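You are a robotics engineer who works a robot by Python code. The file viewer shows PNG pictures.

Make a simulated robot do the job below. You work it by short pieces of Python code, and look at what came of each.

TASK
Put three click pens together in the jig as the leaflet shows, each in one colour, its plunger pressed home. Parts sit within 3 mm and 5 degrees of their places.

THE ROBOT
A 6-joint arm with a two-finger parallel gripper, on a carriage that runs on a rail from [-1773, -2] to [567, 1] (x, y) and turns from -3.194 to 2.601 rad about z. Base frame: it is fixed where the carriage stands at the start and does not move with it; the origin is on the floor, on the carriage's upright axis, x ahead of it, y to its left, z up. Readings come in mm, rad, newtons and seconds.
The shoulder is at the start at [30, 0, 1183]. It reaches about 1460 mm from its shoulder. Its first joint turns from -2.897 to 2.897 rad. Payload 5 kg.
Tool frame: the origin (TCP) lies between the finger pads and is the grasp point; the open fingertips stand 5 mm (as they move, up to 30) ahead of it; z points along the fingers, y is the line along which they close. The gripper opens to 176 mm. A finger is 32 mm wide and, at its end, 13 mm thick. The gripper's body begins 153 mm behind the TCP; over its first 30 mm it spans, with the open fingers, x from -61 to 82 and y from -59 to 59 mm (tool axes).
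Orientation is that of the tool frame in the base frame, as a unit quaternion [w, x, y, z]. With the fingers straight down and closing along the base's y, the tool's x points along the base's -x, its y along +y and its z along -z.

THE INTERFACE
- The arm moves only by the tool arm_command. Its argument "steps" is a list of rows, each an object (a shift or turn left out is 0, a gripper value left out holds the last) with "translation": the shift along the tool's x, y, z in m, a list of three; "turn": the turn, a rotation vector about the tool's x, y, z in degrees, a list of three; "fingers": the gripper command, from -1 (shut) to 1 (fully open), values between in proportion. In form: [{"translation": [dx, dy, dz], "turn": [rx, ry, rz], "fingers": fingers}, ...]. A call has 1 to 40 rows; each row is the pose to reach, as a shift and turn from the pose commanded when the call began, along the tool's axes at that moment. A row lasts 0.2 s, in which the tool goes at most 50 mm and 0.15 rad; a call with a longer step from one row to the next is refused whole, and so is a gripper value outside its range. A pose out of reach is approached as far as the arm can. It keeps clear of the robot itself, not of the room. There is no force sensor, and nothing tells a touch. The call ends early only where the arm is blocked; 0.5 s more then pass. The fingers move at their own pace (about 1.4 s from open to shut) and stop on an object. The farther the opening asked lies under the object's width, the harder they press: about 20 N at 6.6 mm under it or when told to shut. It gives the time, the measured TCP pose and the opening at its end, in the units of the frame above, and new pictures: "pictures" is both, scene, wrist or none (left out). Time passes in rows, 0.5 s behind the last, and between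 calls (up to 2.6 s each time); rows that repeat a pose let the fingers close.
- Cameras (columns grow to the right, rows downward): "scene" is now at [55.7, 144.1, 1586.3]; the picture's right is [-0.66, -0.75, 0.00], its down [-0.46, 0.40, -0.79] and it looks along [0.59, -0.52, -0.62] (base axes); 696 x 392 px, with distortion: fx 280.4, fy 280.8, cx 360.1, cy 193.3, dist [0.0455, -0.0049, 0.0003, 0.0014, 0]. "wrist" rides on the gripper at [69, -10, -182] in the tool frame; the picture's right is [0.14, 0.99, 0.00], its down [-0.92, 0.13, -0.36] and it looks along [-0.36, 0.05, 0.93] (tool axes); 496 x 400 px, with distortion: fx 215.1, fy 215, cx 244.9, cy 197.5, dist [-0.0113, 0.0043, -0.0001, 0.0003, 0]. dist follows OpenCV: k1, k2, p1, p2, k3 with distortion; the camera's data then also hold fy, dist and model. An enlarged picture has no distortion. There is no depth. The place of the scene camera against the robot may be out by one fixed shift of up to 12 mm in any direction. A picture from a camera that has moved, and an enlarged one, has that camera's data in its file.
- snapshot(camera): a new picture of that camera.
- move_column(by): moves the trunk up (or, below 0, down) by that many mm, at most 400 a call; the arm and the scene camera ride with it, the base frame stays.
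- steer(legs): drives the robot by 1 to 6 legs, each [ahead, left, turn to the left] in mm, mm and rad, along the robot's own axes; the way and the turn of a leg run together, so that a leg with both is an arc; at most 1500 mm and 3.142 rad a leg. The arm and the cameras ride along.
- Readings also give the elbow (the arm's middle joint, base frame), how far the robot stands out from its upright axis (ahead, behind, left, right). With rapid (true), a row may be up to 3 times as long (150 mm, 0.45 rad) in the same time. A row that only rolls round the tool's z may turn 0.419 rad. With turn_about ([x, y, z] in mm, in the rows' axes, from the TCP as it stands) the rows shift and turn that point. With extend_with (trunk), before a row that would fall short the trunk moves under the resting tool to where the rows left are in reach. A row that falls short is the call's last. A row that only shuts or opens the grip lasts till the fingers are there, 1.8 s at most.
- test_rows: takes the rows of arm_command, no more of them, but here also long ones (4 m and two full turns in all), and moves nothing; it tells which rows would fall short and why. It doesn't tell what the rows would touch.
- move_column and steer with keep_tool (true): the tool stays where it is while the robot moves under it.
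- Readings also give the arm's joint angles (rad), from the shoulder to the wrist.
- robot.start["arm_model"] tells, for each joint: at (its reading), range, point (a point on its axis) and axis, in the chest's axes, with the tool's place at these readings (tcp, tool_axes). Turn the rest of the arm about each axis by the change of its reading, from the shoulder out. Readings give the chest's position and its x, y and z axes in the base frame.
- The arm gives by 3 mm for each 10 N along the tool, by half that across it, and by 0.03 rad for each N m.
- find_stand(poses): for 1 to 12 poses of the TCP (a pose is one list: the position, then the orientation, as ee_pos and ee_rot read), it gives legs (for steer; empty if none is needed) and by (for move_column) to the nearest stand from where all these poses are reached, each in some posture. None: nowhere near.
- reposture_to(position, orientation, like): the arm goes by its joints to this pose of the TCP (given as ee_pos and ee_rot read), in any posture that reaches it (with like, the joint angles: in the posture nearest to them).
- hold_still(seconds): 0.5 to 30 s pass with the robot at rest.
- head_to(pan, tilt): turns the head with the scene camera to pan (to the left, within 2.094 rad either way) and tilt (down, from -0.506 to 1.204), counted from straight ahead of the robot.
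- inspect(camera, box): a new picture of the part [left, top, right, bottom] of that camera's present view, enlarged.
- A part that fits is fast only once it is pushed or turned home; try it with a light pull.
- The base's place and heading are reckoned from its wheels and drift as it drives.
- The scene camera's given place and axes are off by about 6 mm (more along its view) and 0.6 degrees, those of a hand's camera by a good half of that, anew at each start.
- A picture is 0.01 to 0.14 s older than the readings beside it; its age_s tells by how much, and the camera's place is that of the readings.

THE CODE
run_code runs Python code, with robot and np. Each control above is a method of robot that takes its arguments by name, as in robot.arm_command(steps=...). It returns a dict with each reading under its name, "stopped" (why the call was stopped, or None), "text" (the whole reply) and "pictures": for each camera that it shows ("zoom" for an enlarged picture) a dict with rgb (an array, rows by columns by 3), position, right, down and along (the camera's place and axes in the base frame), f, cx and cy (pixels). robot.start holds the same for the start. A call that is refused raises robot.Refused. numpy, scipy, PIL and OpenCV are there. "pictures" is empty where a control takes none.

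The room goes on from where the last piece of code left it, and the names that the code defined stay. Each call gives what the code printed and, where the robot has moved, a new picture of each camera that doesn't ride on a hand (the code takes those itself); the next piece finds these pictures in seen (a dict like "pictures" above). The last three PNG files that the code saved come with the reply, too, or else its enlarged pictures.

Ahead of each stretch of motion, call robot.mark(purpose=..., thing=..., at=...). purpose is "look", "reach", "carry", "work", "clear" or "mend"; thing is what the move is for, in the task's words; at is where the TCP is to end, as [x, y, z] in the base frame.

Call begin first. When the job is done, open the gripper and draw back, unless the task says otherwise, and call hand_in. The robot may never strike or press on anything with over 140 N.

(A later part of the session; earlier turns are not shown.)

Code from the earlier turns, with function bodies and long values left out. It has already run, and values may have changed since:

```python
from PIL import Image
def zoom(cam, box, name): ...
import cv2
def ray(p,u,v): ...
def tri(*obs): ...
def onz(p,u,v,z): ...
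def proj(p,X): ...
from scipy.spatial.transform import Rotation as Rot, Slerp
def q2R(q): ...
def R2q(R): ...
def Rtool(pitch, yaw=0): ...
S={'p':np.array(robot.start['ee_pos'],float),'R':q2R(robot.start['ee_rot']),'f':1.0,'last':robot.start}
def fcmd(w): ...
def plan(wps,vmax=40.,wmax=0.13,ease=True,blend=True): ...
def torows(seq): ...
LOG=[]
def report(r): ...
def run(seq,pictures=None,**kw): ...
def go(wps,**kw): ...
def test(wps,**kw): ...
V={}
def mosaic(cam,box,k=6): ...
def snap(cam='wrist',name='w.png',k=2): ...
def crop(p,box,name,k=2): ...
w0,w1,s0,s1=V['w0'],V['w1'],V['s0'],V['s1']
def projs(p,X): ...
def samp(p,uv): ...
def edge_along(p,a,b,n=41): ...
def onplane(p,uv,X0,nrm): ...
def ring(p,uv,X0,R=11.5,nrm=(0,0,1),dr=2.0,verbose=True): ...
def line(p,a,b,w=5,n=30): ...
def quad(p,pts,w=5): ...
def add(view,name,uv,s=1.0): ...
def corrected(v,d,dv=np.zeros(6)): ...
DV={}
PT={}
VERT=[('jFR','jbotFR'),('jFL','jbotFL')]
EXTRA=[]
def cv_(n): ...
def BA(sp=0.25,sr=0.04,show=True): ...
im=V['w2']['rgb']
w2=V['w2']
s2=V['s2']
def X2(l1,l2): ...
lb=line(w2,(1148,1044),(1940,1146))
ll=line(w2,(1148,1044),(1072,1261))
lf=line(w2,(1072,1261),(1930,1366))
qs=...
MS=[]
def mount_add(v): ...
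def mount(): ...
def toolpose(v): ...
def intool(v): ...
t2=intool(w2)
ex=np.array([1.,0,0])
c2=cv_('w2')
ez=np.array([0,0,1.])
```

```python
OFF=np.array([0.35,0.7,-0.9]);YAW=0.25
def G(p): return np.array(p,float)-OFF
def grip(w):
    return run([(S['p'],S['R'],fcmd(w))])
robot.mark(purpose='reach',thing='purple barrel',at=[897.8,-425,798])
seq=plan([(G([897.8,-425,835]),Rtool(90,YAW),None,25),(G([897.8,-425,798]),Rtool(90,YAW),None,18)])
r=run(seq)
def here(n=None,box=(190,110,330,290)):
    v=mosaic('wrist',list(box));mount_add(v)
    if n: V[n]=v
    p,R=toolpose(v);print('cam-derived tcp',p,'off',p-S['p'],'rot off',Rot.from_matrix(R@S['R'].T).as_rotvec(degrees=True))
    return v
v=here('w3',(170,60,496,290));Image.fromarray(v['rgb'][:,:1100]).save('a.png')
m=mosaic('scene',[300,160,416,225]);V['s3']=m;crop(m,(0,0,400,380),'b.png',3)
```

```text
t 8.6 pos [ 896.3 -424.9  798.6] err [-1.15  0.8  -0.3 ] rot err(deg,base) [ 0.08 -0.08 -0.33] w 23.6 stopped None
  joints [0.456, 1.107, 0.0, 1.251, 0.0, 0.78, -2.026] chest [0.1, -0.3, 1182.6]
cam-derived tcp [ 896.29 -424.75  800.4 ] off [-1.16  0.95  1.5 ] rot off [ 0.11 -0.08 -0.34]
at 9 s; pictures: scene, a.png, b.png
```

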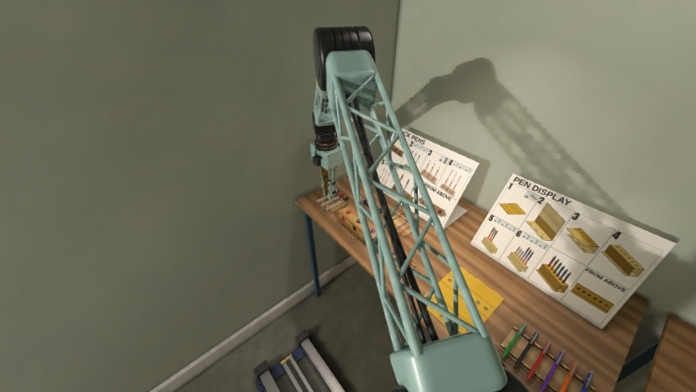

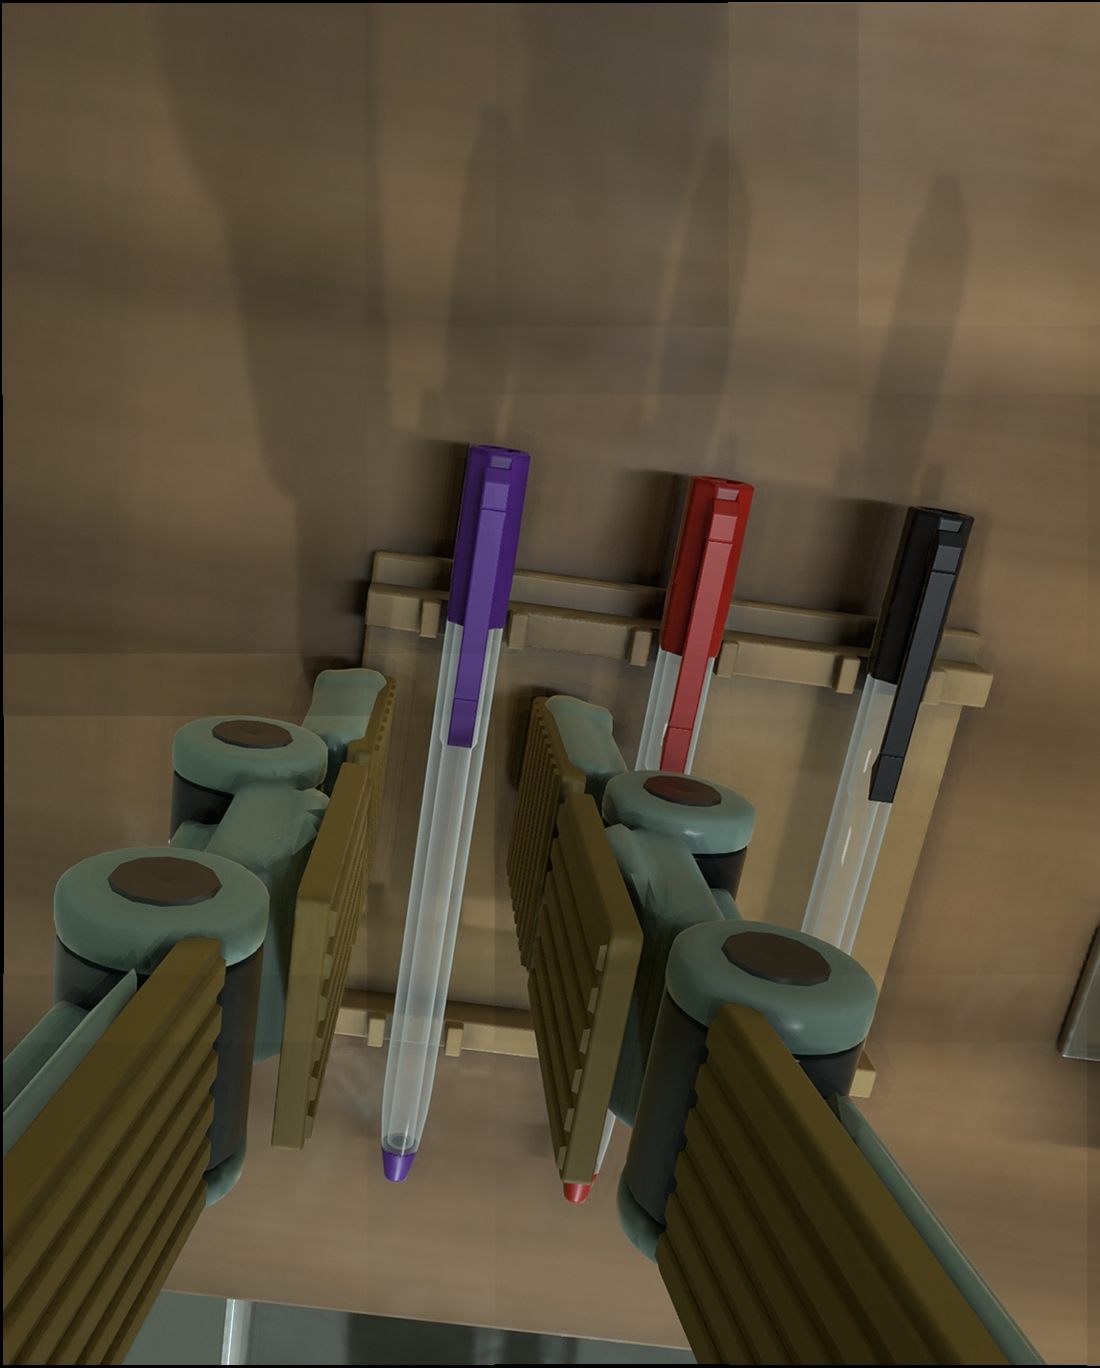

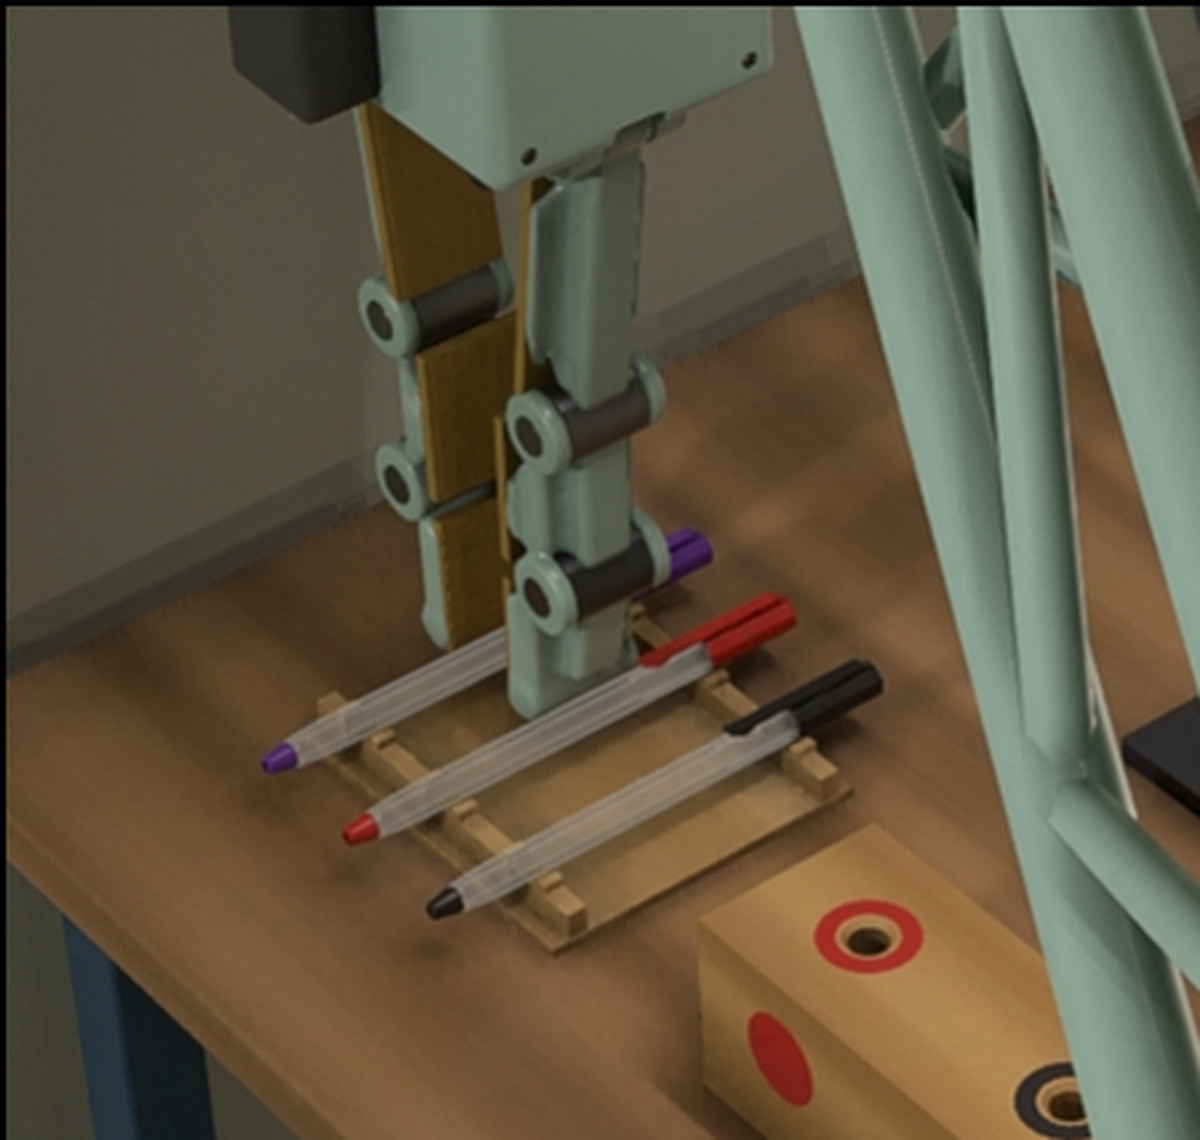

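```python
w3=V['w3'];c3=cv_('w3')
for h in ('hR','hK'):
    u=projs(c3,PT[h])[0];print(h,u,w3['rgb'].shape)
    if u[0]<w3['rgb'].shape[1]-80: add('w3',h,ring(c3,u,PT[h],R=12.5),0.3)
for n,u in (('barP end',(499,448)),('barR end',(723,480)),('barK end',(942,511)),('clipP',(459,746)),('clipK',(881,801)),('barP tip',(396,1177))): add('w3',n,u,2)
for n,a,b in (('rk0',(388,703),(375,551)),('rk1',(850,766),(980,633)),('rk2',(859,795),(994,675)),('rk3',(854,820),(987,705))):
    add('w2',n,a,1.5);add('w3',n,b,1.5)
Image.fromarray(w3['rgb'][:,1000:]).save('a.png')
print(projs(c3,[PT[k] for k in ('jBL','jFL','jbotFL','pl0','pl1','pl2','pl3','sprB top','sprB bot')]))
```

```text
hR [1499.23 1175.33] (1368, 1946, 3)
ring [ 723.53 -394.7   811.86] 12.33 mad 0.487
hK [1910.99 1224.94] (1368, 1946, 3)
[[1382.94 1011.05]
 [1259.74 1283.29]
 [1111.62 1106.77]
 [2049.31  200.02]
 [1949.11  388.92]
 [1292.6   290.8 ]
 [1362.33   93.23]
 [2091.64 -138.19]
 [1884.44  -79.9 ]]
at 9 s; pictures: a.png
```

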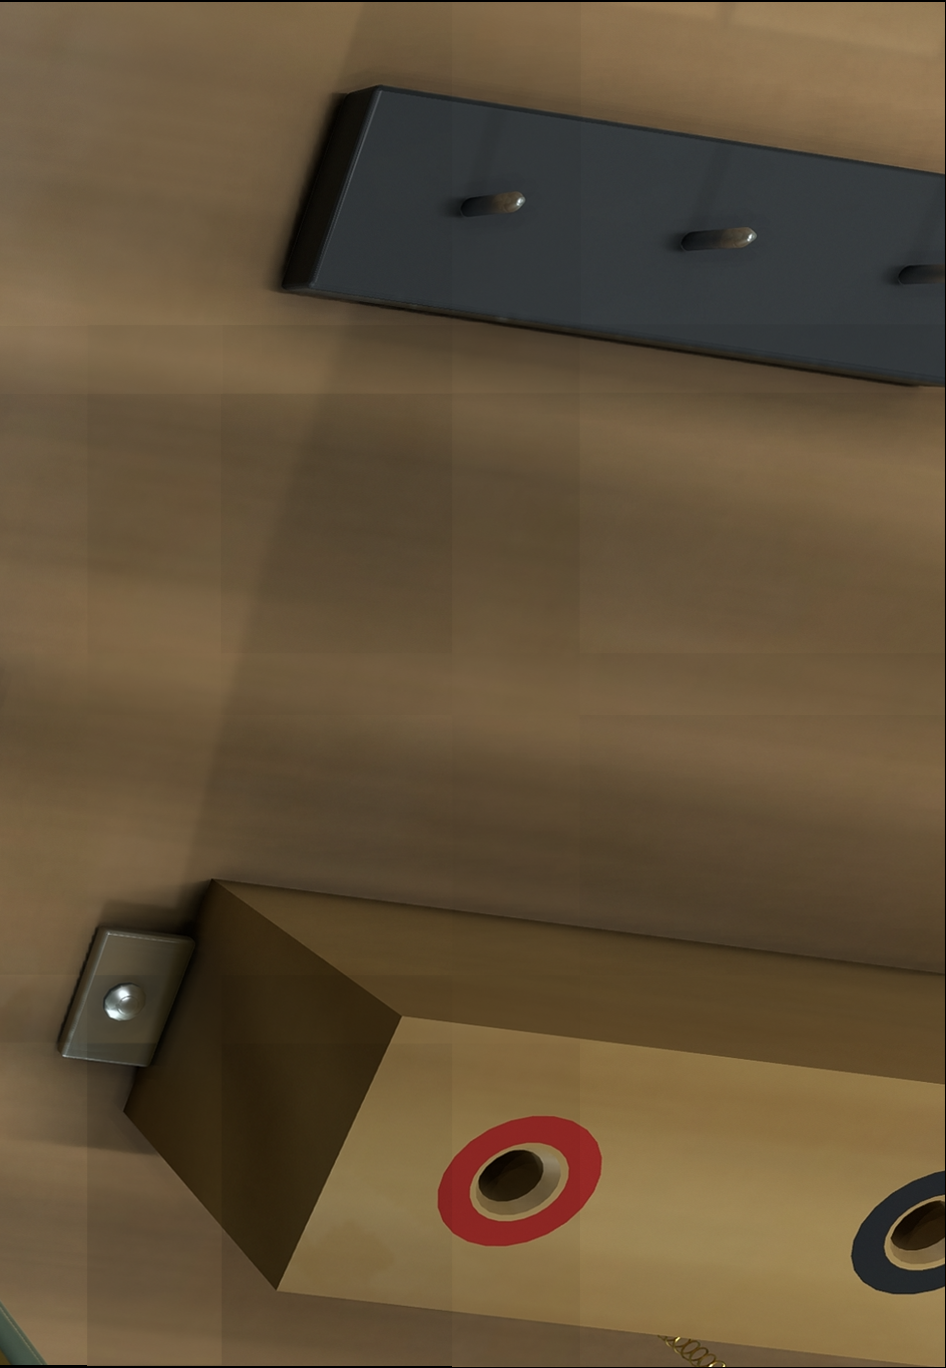

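```python
add('w3','hR',ring(c3,(1520,1181),PT['hR'],R=12.3),0.3)
lb=line(w3,(1401,1016),(1940,1084));ll=line(w3,(1401,1016),(1277,1290));lf=line(w3,(1277,1290),(1640,1334))
add('w3','jBL',X2(lb,ll),0.5);add('w3','jFL',X2(lf,ll),0.5);add('w3','jbotFL',(1124,1111),1.5);add('w3','jbotBL',(1212,879),1.5);add('w2','jbotBL',(1040,961),1.5)
add('w3','pl3',(1380,87),2.5);add('w3','pl2',(1314,288),2.5);VERT.append(('jBL','jbotBL'))
V['w0']['cmd']=(np.array([702.0,-189.4,1086.6]),q2R([0,0,1,0]))
for n,l in zip(('w1','w2','w3'),LOG): V[n]['cmd']=(l[0],l[1])
BA(sp=1.0,sr=0.12,show=['h','bar','j'])
def truetool(n):
    v=V[n];c=corrected(v,np.zeros(6),DV[n]);return toolpose(c)
for n in ('w0','w1','w2','w3'):
    p,R=truetool(n);v=V[n];pc,Rc=toolpose(v)
    rv=lambda A:Rot.from_matrix(A@R.T).as_rotvec(degrees=True)
    print(n,p,'| cam',pc-p,rv(Rc),'| ee',v['ee']-p,rv(v['eR']),'| cmd',v['cmd'][0]-p,rv(v['cmd'][1]))
for i in range(2):
    r=robot.snapshot(camera='wrist');print({k:v for k,v in r['pictures']['wrist'].items() if k in('position','along','age_s')},w3['position'],r.keys())
```

```text
ring [ 718.89 -393.22  811.86] 12.58 mad 0.025
cost 21.1 n 148
wrist [ 0.2  -0.26 -0.02  0.38 -1.69 -0.52] sd [0.12 0.1  0.2  1.2  1.15 1.74]
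scene [-0.45  0.49 -0.77  4.33 -3.26  4.08] sd [0.27 0.22 0.26 4.42 5.5  4.75]
s0 dv [ 0.    0.01 -0.01  0.06 -0.06  0.03] rms 1.3 []
s1 dv [-0.03 -0.01 -0.01 -0.06  0.06 -0.05] rms 0.76 []
s2 dv [ 0.01  0.02 -0.01  0.06 -0.05  0.08] rms 0.32 []
w0 dv [-0.    0.01 -0.02 -0.24  0.1   0.21] rms 0.92 []
w1 dv [ 0.05 -0.01 -0.01 -0.12 -0.07 -0.98] rms 0.6 []
w2 dv [-0.04  0.03  0.04  0.69 -0.12 -0.4 ] rms 0.63 []
w3 dv [ 0.01 -0.05 -0.01 -0.26 -0.09  1.15] rms 0.34 []
hP [ 583.56 -393.64  813.  ] [1.51 1.48 1.72]
hK [ 653.32 -393.51  813.01] [1.35 1.32 1.71]
hR [ 723.1  -393.35  813.04] [1.22 1.19 1.71]
jBR [ 553.79 -419.5   813.  ] [1.62 1.62 1.71]
jFR [ 553.71 -367.7   813.  ] [1.58 1.52 1.71]
jFL [ 753.   -367.4   812.98] [1.15 1.11 1.71]
jBL [ 753.12 -419.22  813.  ] [1.2  1.2  1.71]
barK tip [ 827.45 -344.01  777.02] [1.59 1.3  3.37]
barR tip [ 862.18 -343.69  777.76] [1.79 1.31 3.52]
jbotFR [ 553.72 -367.72  761.27] [1.6  1.53 2.17]
jbotFL [ 752.94 -367.41  761.41] [1.16 1.13 1.86]
barP tip [ 897.16 -343.57  778.24] [1.09 1.14 1.93]
barP end [ 897.59 -478.86  775.92] [1.25 1.31 3.1 ]
barR end [ 862.39 -478.92  776.67] [1.3  1.31 2.85]
barK end [ 827.6  -479.05  777.43] [1.41 1.32 2.63]
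jbotBL [ 753.17 -419.13  761.62] [1.22 1.22 1.87]
w0 [ 702.39 -188.88 1085.37] | cam [-0.22  0.19  0.16] [-0.    0.   -0.02] | ee [-0.39 -0.52  1.23] [-0.07  0.03  0.05] | cmd [-0.39 -0.52  1.23] [-0.07  0.03  0.05]
w1 [ 691.26 -370.28 1029.48] | cam [-0.24 -0.23 -0.97] [ 0.05  0.01 -0.02] | ee [-0.66  0.48 -0.58] [ 0.02  0.05 -0.1 ] | cmd [-1.26  0.28  0.52] [-0.1  -0.06  0.04]
w2 [ 895.64 -429.39  869.13] | cam [ 0.75  0.25 -0.37] [-0.03 -0.04  0.03] | ee [ 0.46  0.39 -0.43] [ 0.06 -0.06 -0.02] | cmd [ 0.36 -0.61  0.87] [-0.03  0.03  0.06]
w3 [ 896.68 -424.4   799.28] | cam [-0.39 -0.35  1.12] [0.   0.05 0.01] | ee [-0.38 -0.5  -0.68] [-0.03  0.05  0.01] | cmd [ 0.77 -1.3  -0.38] [-0.11  0.13  0.34]
{'position': array([ 905.8, -493.4,  983.1]), 'along': array([-0.05,  0.36, -0.93]), 'age_s': 0.085} [ 905.8 -493.4  983.1] dict_keys(['stopped', 'text', 'taken', 'pictures'])
{'position': array([ 905.8, -493.4,  983.1]), 'along': array([-0.05,  0.36, -0.93]), 'age_s': 0.085} [ 905.8 -493.4  983.1] dict_keys(['stopped', 'text', 'taken', 'pictures'])
at 9 s; pictures: none, as the robot has not moved
```

```python
MT=np.array([68.6,-9.9,-182.3])
def mount(): return MT,Rot.concatenate([m[1] for m in MS]).mean().as_matrix()
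def fuse(v):
    if 'raw' not in v: v['raw']={k:v[k].copy() for k in ('position','right','down','along')}
    t,M=mount();p1,R1=toolpose(v['raw'])
    p=(p1+v['ee'])/2;R=Slerp([0,1],Rot.from_matrix(np.array([R1,v['eR']])))(0.35).as_matrix()
    v['position']=p+R@t;v['right'],v['down'],v['along']=(R@M).T
for n in ('w0','w1','w2','w3'): fuse(V[n])
EXTRA.append(lambda X:(np.linalg.norm(X('hR')-X('hP'))-140)/0.25)
BA(sp=0.45,sr=0.04,show=['h','bar','j','spr'])
def here(n=None,box=(190,110,330,290)):
    v=mosaic('wrist',list(box));mount_add(v);fuse(v);v['cmd']=(S['p'].copy(),S['R'].copy())
    if n: V[n]=v
    p,R=toolpose(v);print('tcp',p,'off',p-S['p'],'rot off',Rot.from_matrix(R@S['R'].T).as_rotvec(degrees=True))
    return v
p=S['p']+[0.6,0,0]
r=run([(p,S['R'],fcmd(14)),(p,S['R'],-1.0)])
v=here('g1',(170,110,330,290));Image.fromarray(v['rgb']).save('a.png')
```

```text
cost 23.9 n 149
wrist [ 0.19 -0.25 -0.01  0.77 -2.34 -0.86] sd [0.09 0.06 0.14 0.76 0.68 0.94]
scene [-0.48  0.47 -0.73  6.19 -3.24  1.76] sd [0.25 0.18 0.2  3.78 5.18 3.18]
s0 dv [ 0.    0.   -0.    0.03 -0.02  0.  ] rms 1.3 []
s1 dv [-0.01 -0.01  0.   -0.05  0.06 -0.01] rms 0.82 []
s2 dv [ 0.01  0.01 -0.    0.04 -0.05  0.02] rms 0.32 []
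w0 dv [-0.01 -0.    0.01 -0.12  0.04  0.17] rms 0.93 []
w1 dv [ 0.01 -0.   -0.03  0.03 -0.01 -0.39] rms 0.63 []
w2 dv [ 0.    0.03  0.02  0.54 -0.15 -0.41] rms 0.63 []
w3 dv [ 0.   -0.02 -0.   -0.39  0.07  0.67] rms 0.33 []
hP [ 582.31 -394.25  812.01] [0.7  0.91 0.9 ]
hK [ 652.29 -394.13  812.03] [0.66 0.76 0.9 ]
hR [ 722.27 -393.98  812.07] [0.62 0.63 0.9 ]
jBR [ 552.44 -420.17  812.02] [0.76 1.   0.9 ]
jFR [ 552.37 -368.21  812.02] [0.73 0.95 0.9 ]
jFL [ 752.28 -367.96  812.01] [0.58 0.58 0.9 ]
jBL [ 752.39 -419.94  812.01] [0.64 0.6  0.9 ]
sprA top [ 630.79 -338.32  783.27] [0.77 0.86 1.09]
sprA bot [ 630.51 -337.79  759.2 ] [0.82 0.99 2.1 ]
sprB top [ 703.95 -580.85  784.18] [0.97 0.94 1.17]
sprB bot [ 704.31 -580.86  758.89] [0.99 0.97 1.25]
barK tip [ 826.93 -344.55  775.95] [1.28 0.94 3.02]
barR tip [ 861.76 -344.24  776.68] [1.53 0.95 3.19]
jbotFR [ 552.39 -368.22  760.32] [0.75 0.97 1.51]
jbotFL [ 752.21 -367.97  760.3 ] [0.61 0.6  1.01]
barP tip [ 896.88 -344.09  777.14] [0.61 0.68 1.18]
barP end [ 897.28 -479.77  774.69] [0.76 0.62 2.66]
barR end [ 861.96 -479.82  775.46] [0.86 0.62 2.39]
barK end [ 827.05 -479.95  776.23] [1.   0.64 2.12]
jbotBL [ 752.43 -419.85  760.51] [0.67 0.62 1.04]
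t 9.7 pos [ 898.3 -425.8  798.7] err [ 0.25 -0.1  -0.2 ] rot err(deg,base) [ 0.   -0.16  0.24] w 8.7 stopped None
  joints [0.456, 1.108, 0.0, 1.248, 0.002, 0.784, -2.037] chest [0.1, -0.2, 1182.6]
tcp [ 897.38 -425.65  798.47] off [-0.67  0.05 -0.43] rot off [ 0.03 -0.13  0.18]
at 10 s; pictures: scene, a.png
```

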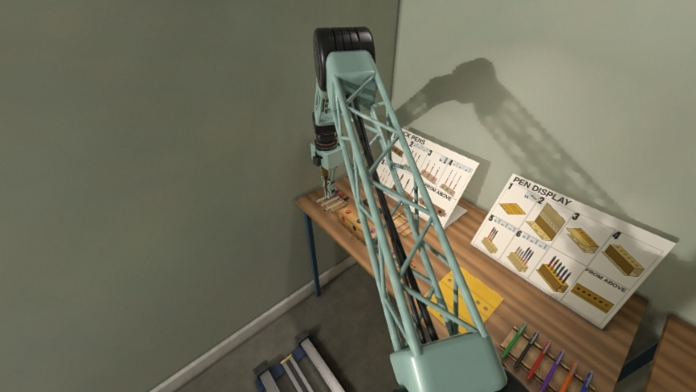

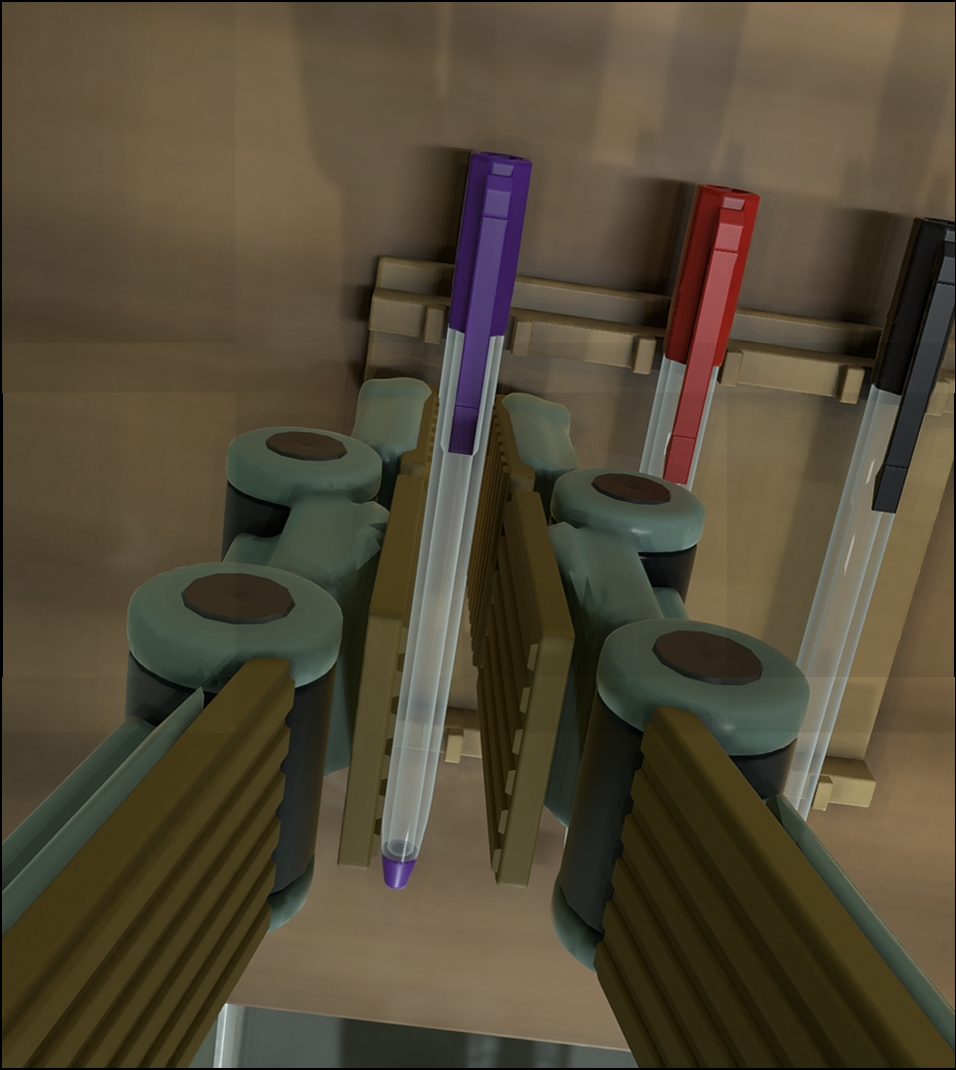

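```python
def plan(wps,vmax=42.,wmax=0.135):
    P=[S['p']]+[np.array(w[0],float) for w in wps];Rs=[S['R']]+[w[1] for w in wps];F=[S['f']]
    for w in wps: F.append(F[-1] if len(w)<3 or w[2] is None else w[2])
    vs=[w[3] if len(w)>3 else vmax for w in wps];T=[0]
    for i in range(len(wps)):
        d=np.linalg.norm(P[i+1]-P[i]);a=Rot.from_matrix(Rs[i].T@Rs[i+1]).magnitude()
        T.append(T[-1]+max(d/vs[i],a/wmax,1e-3))
    T=np.array(T);tot=T[-1];sl=Slerp(T,Rot.from_matrix(np.array(Rs)));P=np.array(P)
    h=0.7 if tot>1.5 else 0.0
    n=max(1,int(np.ceil(tot+2*h)));ts=np.arange(1,n+1)/n*(tot+2*h)-h;out=[]
    for t in ts:
        tt=np.clip(t+np.linspace(-h,h,15),0,tot)
        out.append((np.array([np.interp(tt,T,P[:,k]).mean() for k in range(3)]),sl(tt).mean().as_matrix(),float(np.clip(np.interp(tt,T,F).mean(),-1,1))))
    out[-1]=(P[-1],Rs[-1],F[-1])
    return out
OFF=np.array([-0.1,0.4,-0.5])
def tcp_for(X,R,xt): return np.array(X,float)-R@np.array(xt,float)
tg=intool(V['g1']);print(onplane(tg,[(396,885),(501,156)],[0,0,22.2],ez))
BT=np.array([-81.5,0,22.2])
R0=Rtool(0,YAW);R90=Rtool(90,YAW)
H={c:PT['h'+c].copy() for c in 'PKR'}
end=tcp_for(H['P']+[0,0,12],R0,BT)
wps=[(S['p']+[0,0,45],R90,None,22),([745,-398,922],Rtool(45,YAW)),(G(end+[0,0,8]),R0),(G(end),R0,None,10)]
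test(wps)
robot.mark(purpose='carry',thing='purple barrel',at=end.tolist())
r=go(wps)
v=here('w4',(100,110,400,330));Image.fromarray(v['rgb']).save('a.png')
V['s4']=mosaic('scene',[320,170,436,280]);Image.fromarray(V['s4']['rgb']).save('b.png')
```

```text
[[-81.55   0.08  22.2 ]
 [ 54.51  -0.3   22.2 ]]
every row is in reach
t 13.4 pos [ 582.4 -372.   906.5] err [0.09 0.45 0.49] rot err(deg,base) [-0.06  0.17  0.04] w 8.7 stopped None
  joints [0.07, 1.204, 0.0, 2.182, -1.642, 1.59, 0.243] chest [0.2, -0.2, 1182.6]
tcp [ 581.94 -372.45  906.72] off [-0.38  0.    0.71] rot off [-0.05  0.15  0.02]
at 13 s; pictures: scene, a.png, b.png
```

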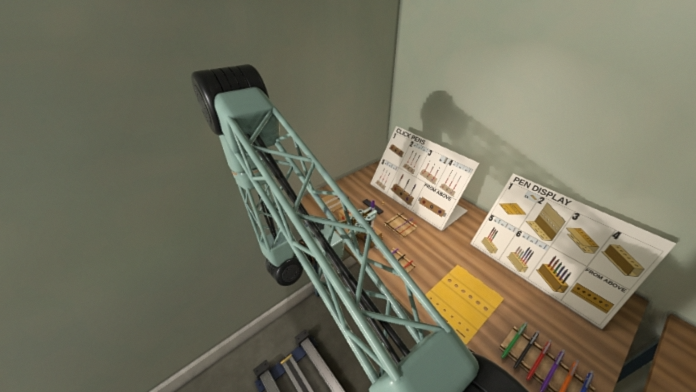

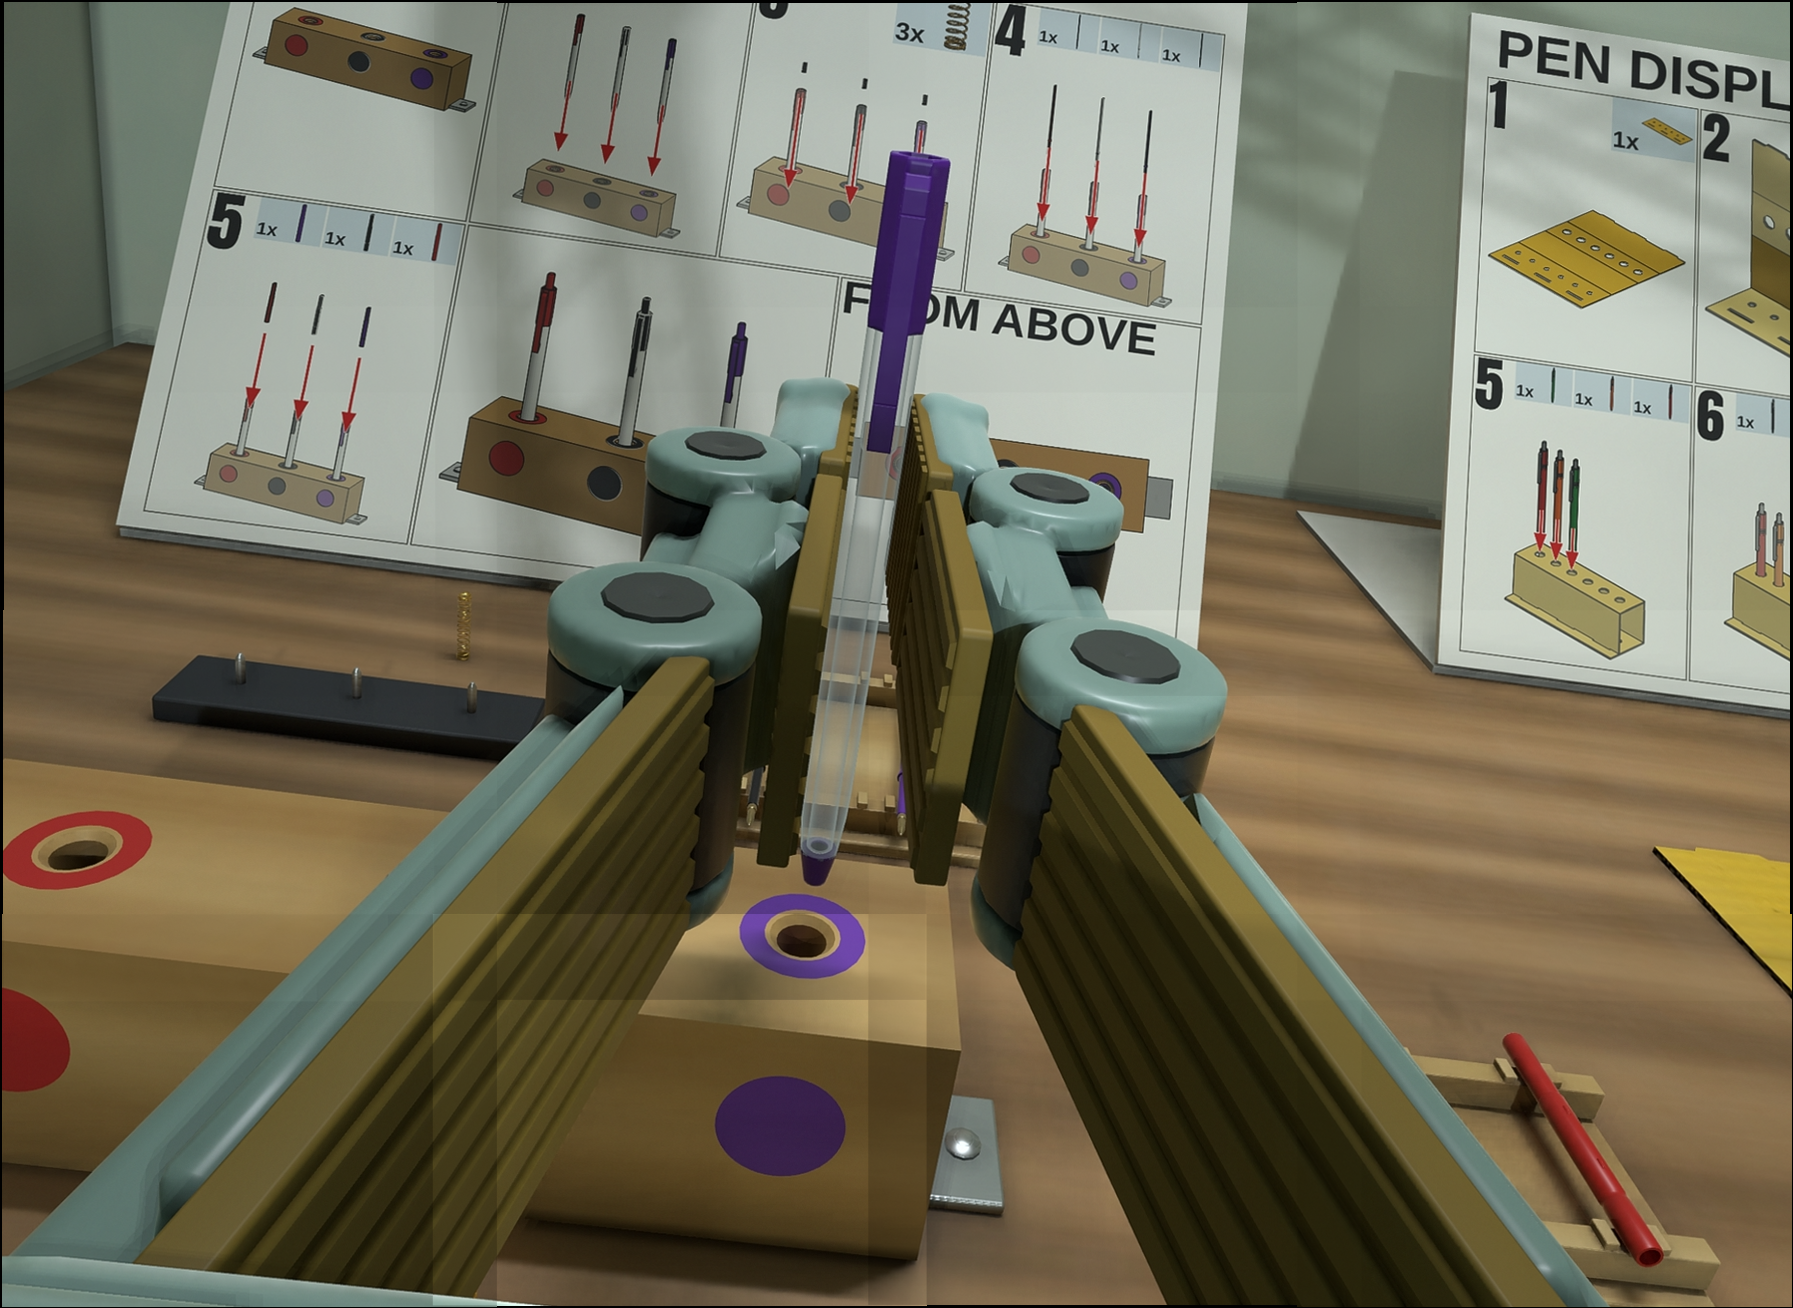

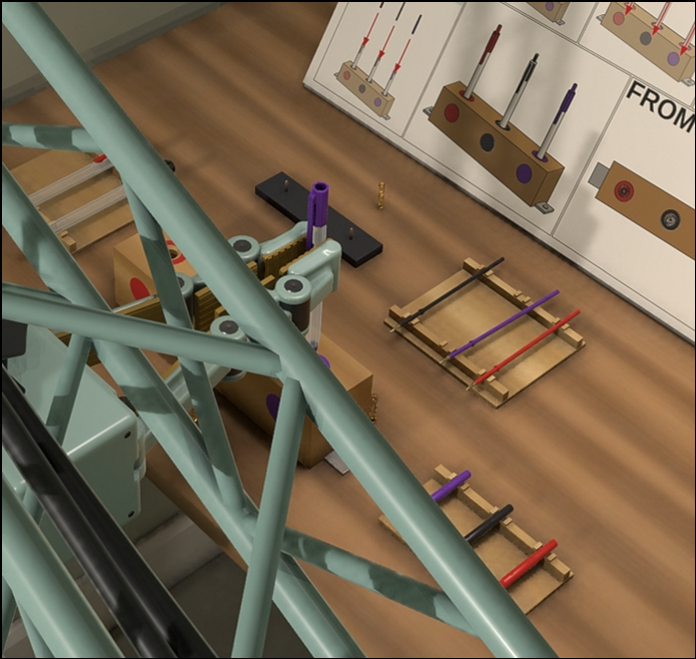

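```python
w4=V['w4'];c4=cv_('w4')
add('w4','hP',ring(c4,(802,936),PT['hP'],R=12.4),0.3);add('w4','hR',ring(c4,(77,850),PT['hR'],R=12.4),0.3)
add('w4','dP',ring(c4,(780,1125),PT['dP'],R=12,nrm=(0,1,0)),0.3)
add('w4','jFR',(961,1050),1);add('w4','jbotFR',(917,1259),1);add('w4','sprB top',(464,594),2);add('w4','sprB bot',(463,658),2);add('w4','refK tip',(750,826),2);add('w4','refP tip',(901,836),2)
add('w4','pl3',(198,656),2.5);add('w4','pl2',(155,700),2.5)
add('w4','leafBL',(117,526),1.5);add('w1','leafBL',(373,852),1.5);add('w0','leafBL',(165,1100),1.5)
for n,u in (('sprB top',(381,183)),('sprB bot',(381,207)),('refK end',(503,260)),('refP end',(558,292)),('refR end',(579,312)),('jBR',(372,371)),('jbotFR',(309,467)),('sprC top',(375,396)),('sprC bot',(373,419))): add('s4',n,u,2)
BA(sp=0.45,sr=0.04,show=['h','j','spr','ref','leaf'])
t4=intool(w4);p4,R4=truetool('w4');print(p4,'hole in tool',R4.T@(PT['hP']-p4),'tip',onplane(t4,[(815,882),(921,155)],[0,0,22.2],ez))
# rectified leaflet
c1=cv_('w1');A=PT['leafBL'];e1=np.array([-1,-0.004,0]);e2=PT['leafTR']-A;e2-=e1*(e2@e1);e2/=np.linalg.norm(e2)
gx,gy=np.meshgrid(np.arange(90,270,0.2),np.arange(150,20,-0.2));P3=A+gx[...,None]*e1+gy[...,None]*e2
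uv=projs(c1,P3.reshape(-1,3)).reshape(*gx.shape,2).astype(np.float32)
Image.fromarray(cv2.remap(w1['rgb'],uv[...,0],uv[...,1],cv2.INTER_CUBIC)).save('a.png')
im=np.clip(w1['rgb'][1410:1475,780:845].astype(float)*2.5,0,255).astype(np.uint8);Image.fromarray(im).resize((650,650),Image.BICUBIC).save('b.png')
crop(w4,(700,800,900,1000),'c.png',4)
```

```text
ring [ 582.68 -395.94  812.01] 12.43 mad 0.034
ring [ 722.74 -395.39  812.07] 12.4 mad 0.043
ring [ 582.64 -368.01  791.4 ] 11.87 mad 0.021
cost 30.6 n 190
wrist [ 0.19 -0.23 -0.03  0.64 -2.42 -1.55] sd [0.07 0.04 0.08 0.59 0.45 0.56]
scene [-0.44  0.48 -0.8   5.8  -2.91  1.43] sd [0.22 0.16 0.17 3.26 4.65 2.79]
s0 dv [ 0.01  0.   -0.    0.03 -0.07  0.02] rms 1.31 []
s1 dv [-0.01 -0.01  0.   -0.06  0.07 -0.01] rms 0.73 []
s2 dv [ 0.01  0.01 -0.    0.06 -0.09  0.02] rms 0.33 []
s4 dv [-0.01 -0.   -0.   -0.01  0.08 -0.03] rms 0.92 []
w0 dv [-0.02 -0.01 -0.01 -0.29  0.17  0.19] rms 0.97 []
w1 dv [ 0.03 -0.01 -0.04 -0.01 -0.36 -0.13] rms 0.64 []
w2 dv [ 0.    0.02  0.01  0.5  -0.08 -0.33] rms 0.65 []
w3 dv [-0.   -0.03 -0.   -0.43  0.12  0.77] rms 0.31 []
w4 dv [-0.01  0.02  0.03  0.26  0.08 -0.4 ] rms 0.51 []
hP [ 582.42 -394.6   812.61] [0.6  0.55 0.46]
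hK [ 652.39 -394.43  812.61] [0.56 0.47 0.46]
hR [ 722.36 -394.24  812.63] [0.54 0.41 0.47]
jBR [ 552.54 -420.53  812.61] [0.64 0.61 0.47]
jFR [ 552.41 -368.56  812.6 ] [0.62 0.58 0.47]
jFL [ 752.37 -368.21  812.58] [0.52 0.4  0.47]
jBL [ 752.51 -420.2   812.59] [0.54 0.4  0.46]
sprA top [ 630.85 -338.63  783.85] [0.7  0.61 0.77]
sprA bot [ 630.57 -338.1   759.78] [0.76 0.78 1.95]
sprB top [ 704.24 -581.1   784.8 ] [0.69 0.65 0.73]
sprB bot [ 704.55 -581.13  759.73] [0.7  0.69 0.8 ]
refK tip [ 597.37 -484.86  773.8 ] [0.7  0.69 0.69]
refK end [ 597.48 -599.81  772.49] [0.87 1.96 2.37]
refP tip [ 555.46 -489.22  773.45] [0.76 1.13 1.23]
refP end [ 549.65 -603.84  772.99] [0.88 1.57 1.75]
refR end [ 527.29 -599.88  772.62] [0.9  1.53 1.69]
jbotFR [ 552.39 -368.56  760.89] [0.63 0.6  0.62]
jbotFL [ 752.3  -368.22  760.88] [0.55 0.43 0.65]
leafTR [ 434.93 -794.08 1025.31] [1.41 2.29 1.08]
sprC top [ 555.18 -427.98  783.51] [1.27 0.77 1.01]
sprC bot [ 556.22 -427.77  760.37] [1.28 0.79 1.09]
jbotBL [ 752.56 -420.11  761.1 ] [0.58 0.43 0.69]
leafBL [ 853.47 -640.51  764.77] [0.98 1.34 1.33]
[ 581.61 -372.03  906.81] hole in tool [-94.22  -0.92  22.5 ] tip [[-81.46   0.05  22.2 ]
 [ 55.    -0.19  22.2 ]]
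at 13 s; pictures: a.png, b.png, c.png
```

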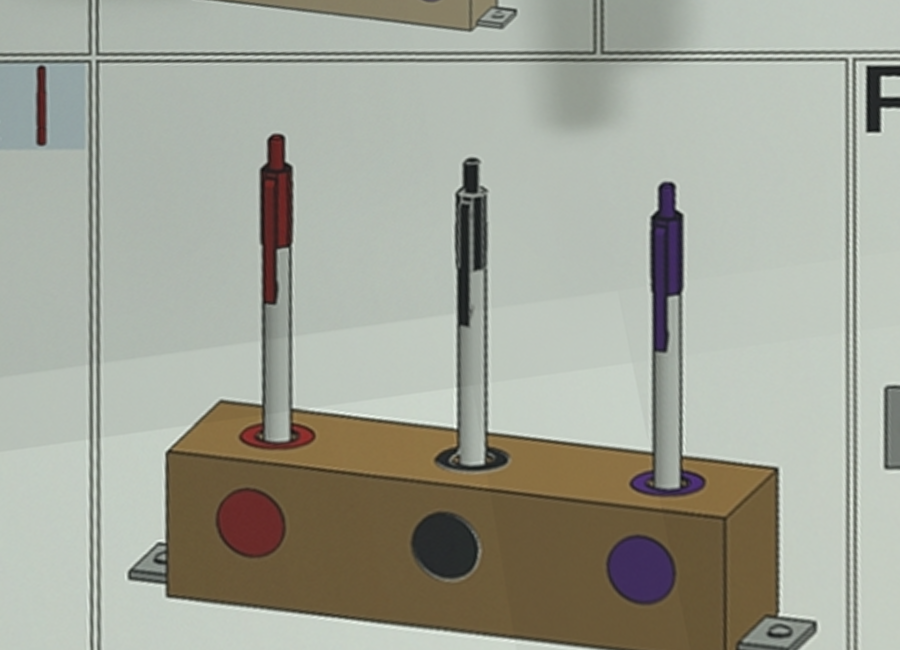

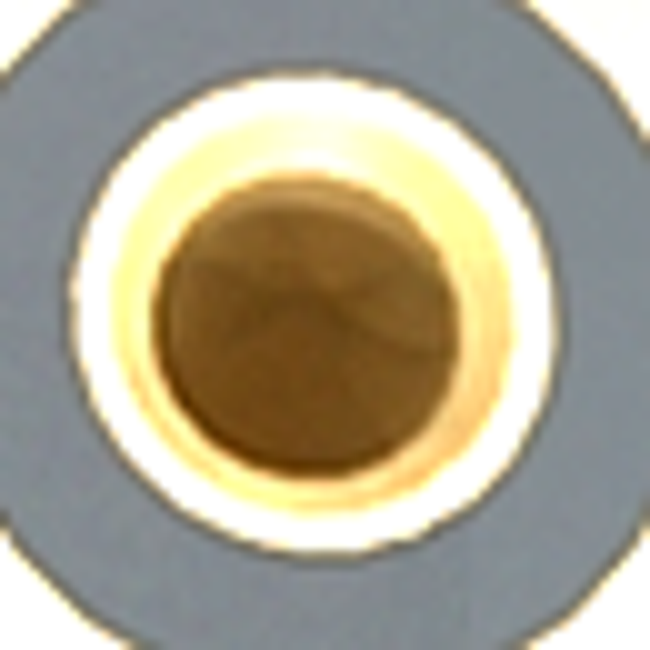

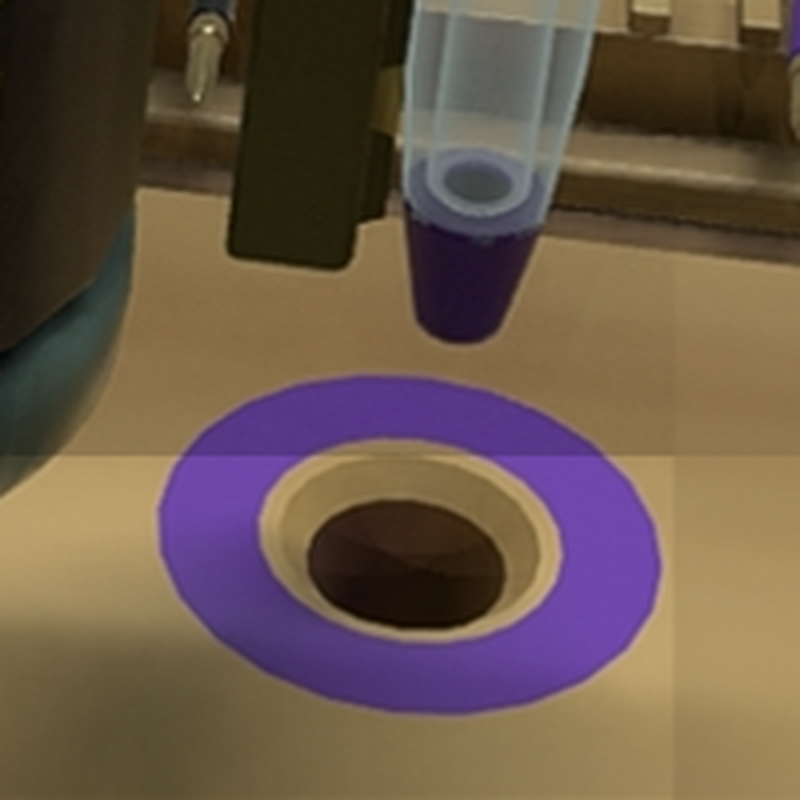

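```python
H={c:PT['h'+c].copy() for c in 'PKR'}
p=S['p']+[0.8,-0.3,0]
robot.mark(purpose='carry',thing='purple barrel',at=(p-[0,0,53]).tolist())
r=go([(p-[0,0,10],R0,None,10),(p-[0,0,44],R0,None,14),(p-[0,0,53],R0,None,6)])
v=here('w5',(100,110,400,330));Image.fromarray(v['rgb'][:,400:1400]).save('a.png')
```

```text
t 14.9 pos [ 582.8 -373.5  853.2] err [-0.31 -0.75  0.19] rot err(deg,base) [0.06 0.17 0.38] w 8.7 stopped None
  joints [0.073, 1.293, 0.0, 2.129, -1.653, 1.593, 0.276] chest [-0.1, -0.1, 1182.7]
tcp [ 582.75 -373.24  852.89] off [-0.37 -0.49 -0.12] rot off [0.09 0.19 0.43]
at 15 s; pictures: scene, a.png
```

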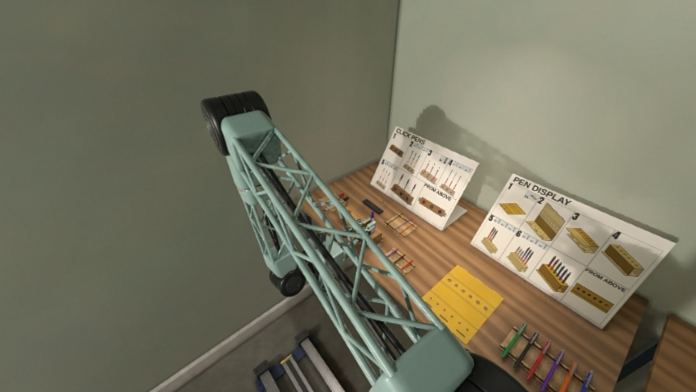

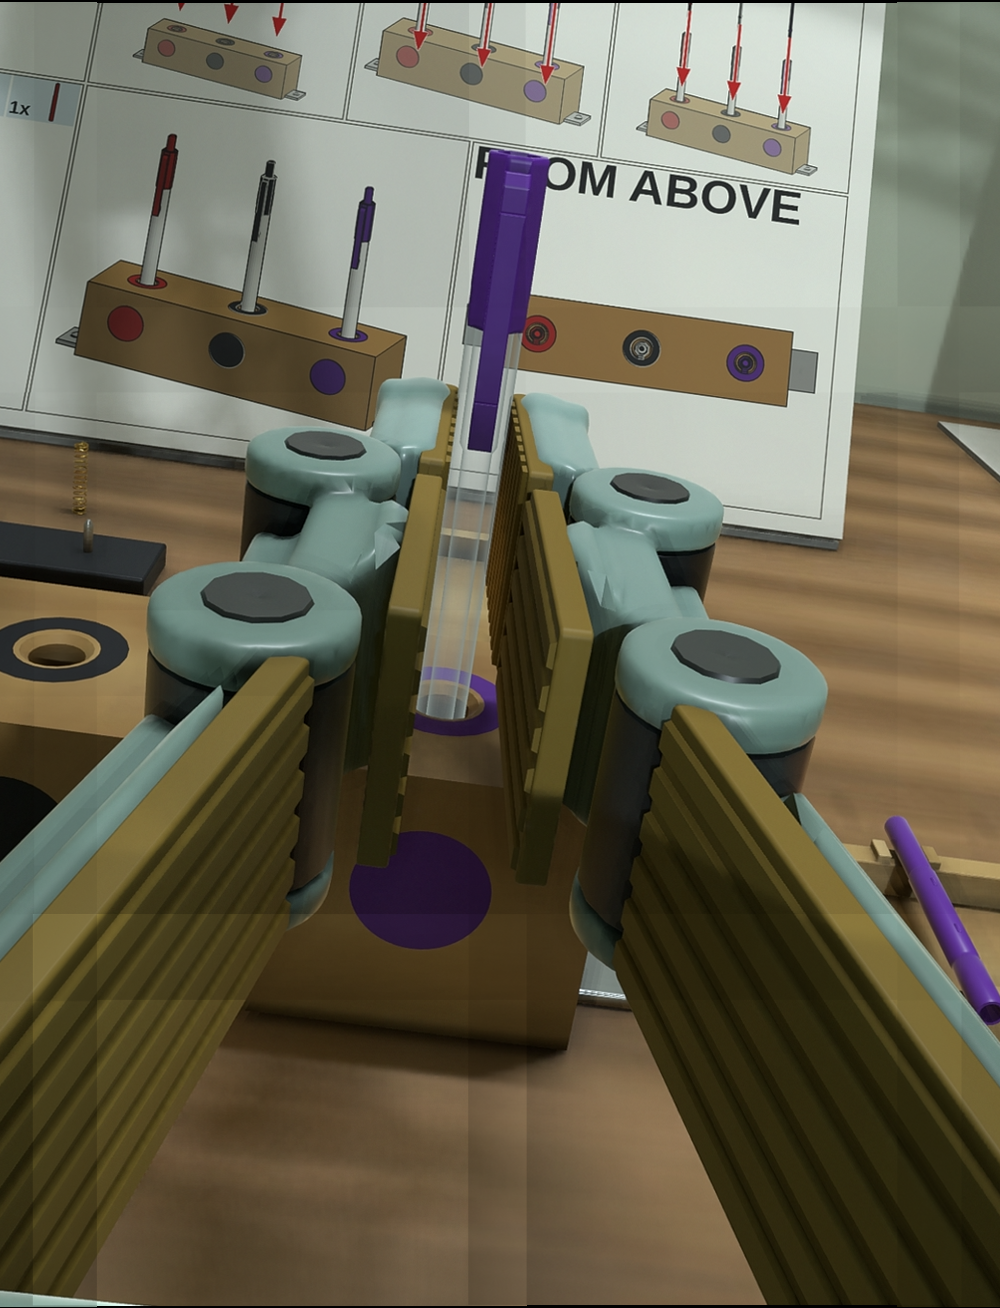

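```python
robot.mark(purpose='clear',thing='purple barrel',at=S['p'].tolist())
r=grip(24)
v=here('w6',(100,110,400,330));Image.fromarray(v['rgb'][:,400:1400]).save('a.png')
V['s6']=mosaic('scene',[320,170,436,280]);Image.fromarray(V['s6']['rgb']).save('b.png')
```

```text
t 15.7 pos [ 584.2 -373.3  851.5] err [ 1.09 -0.55 -1.51] rot err(deg,base) [-0.06  0.17  0.15] w 23.2 stopped None
  joints [0.072, 1.295, 0.0, 2.121, -1.646, 1.593, 0.271] chest [0.1, -0.2, 1182.6]
tcp [ 584.17 -373.05  852.  ] off [ 1.06 -0.3  -1.02] rot off [0.01 0.17 0.12]
at 16 s; pictures: scene, a.png, b.png
```

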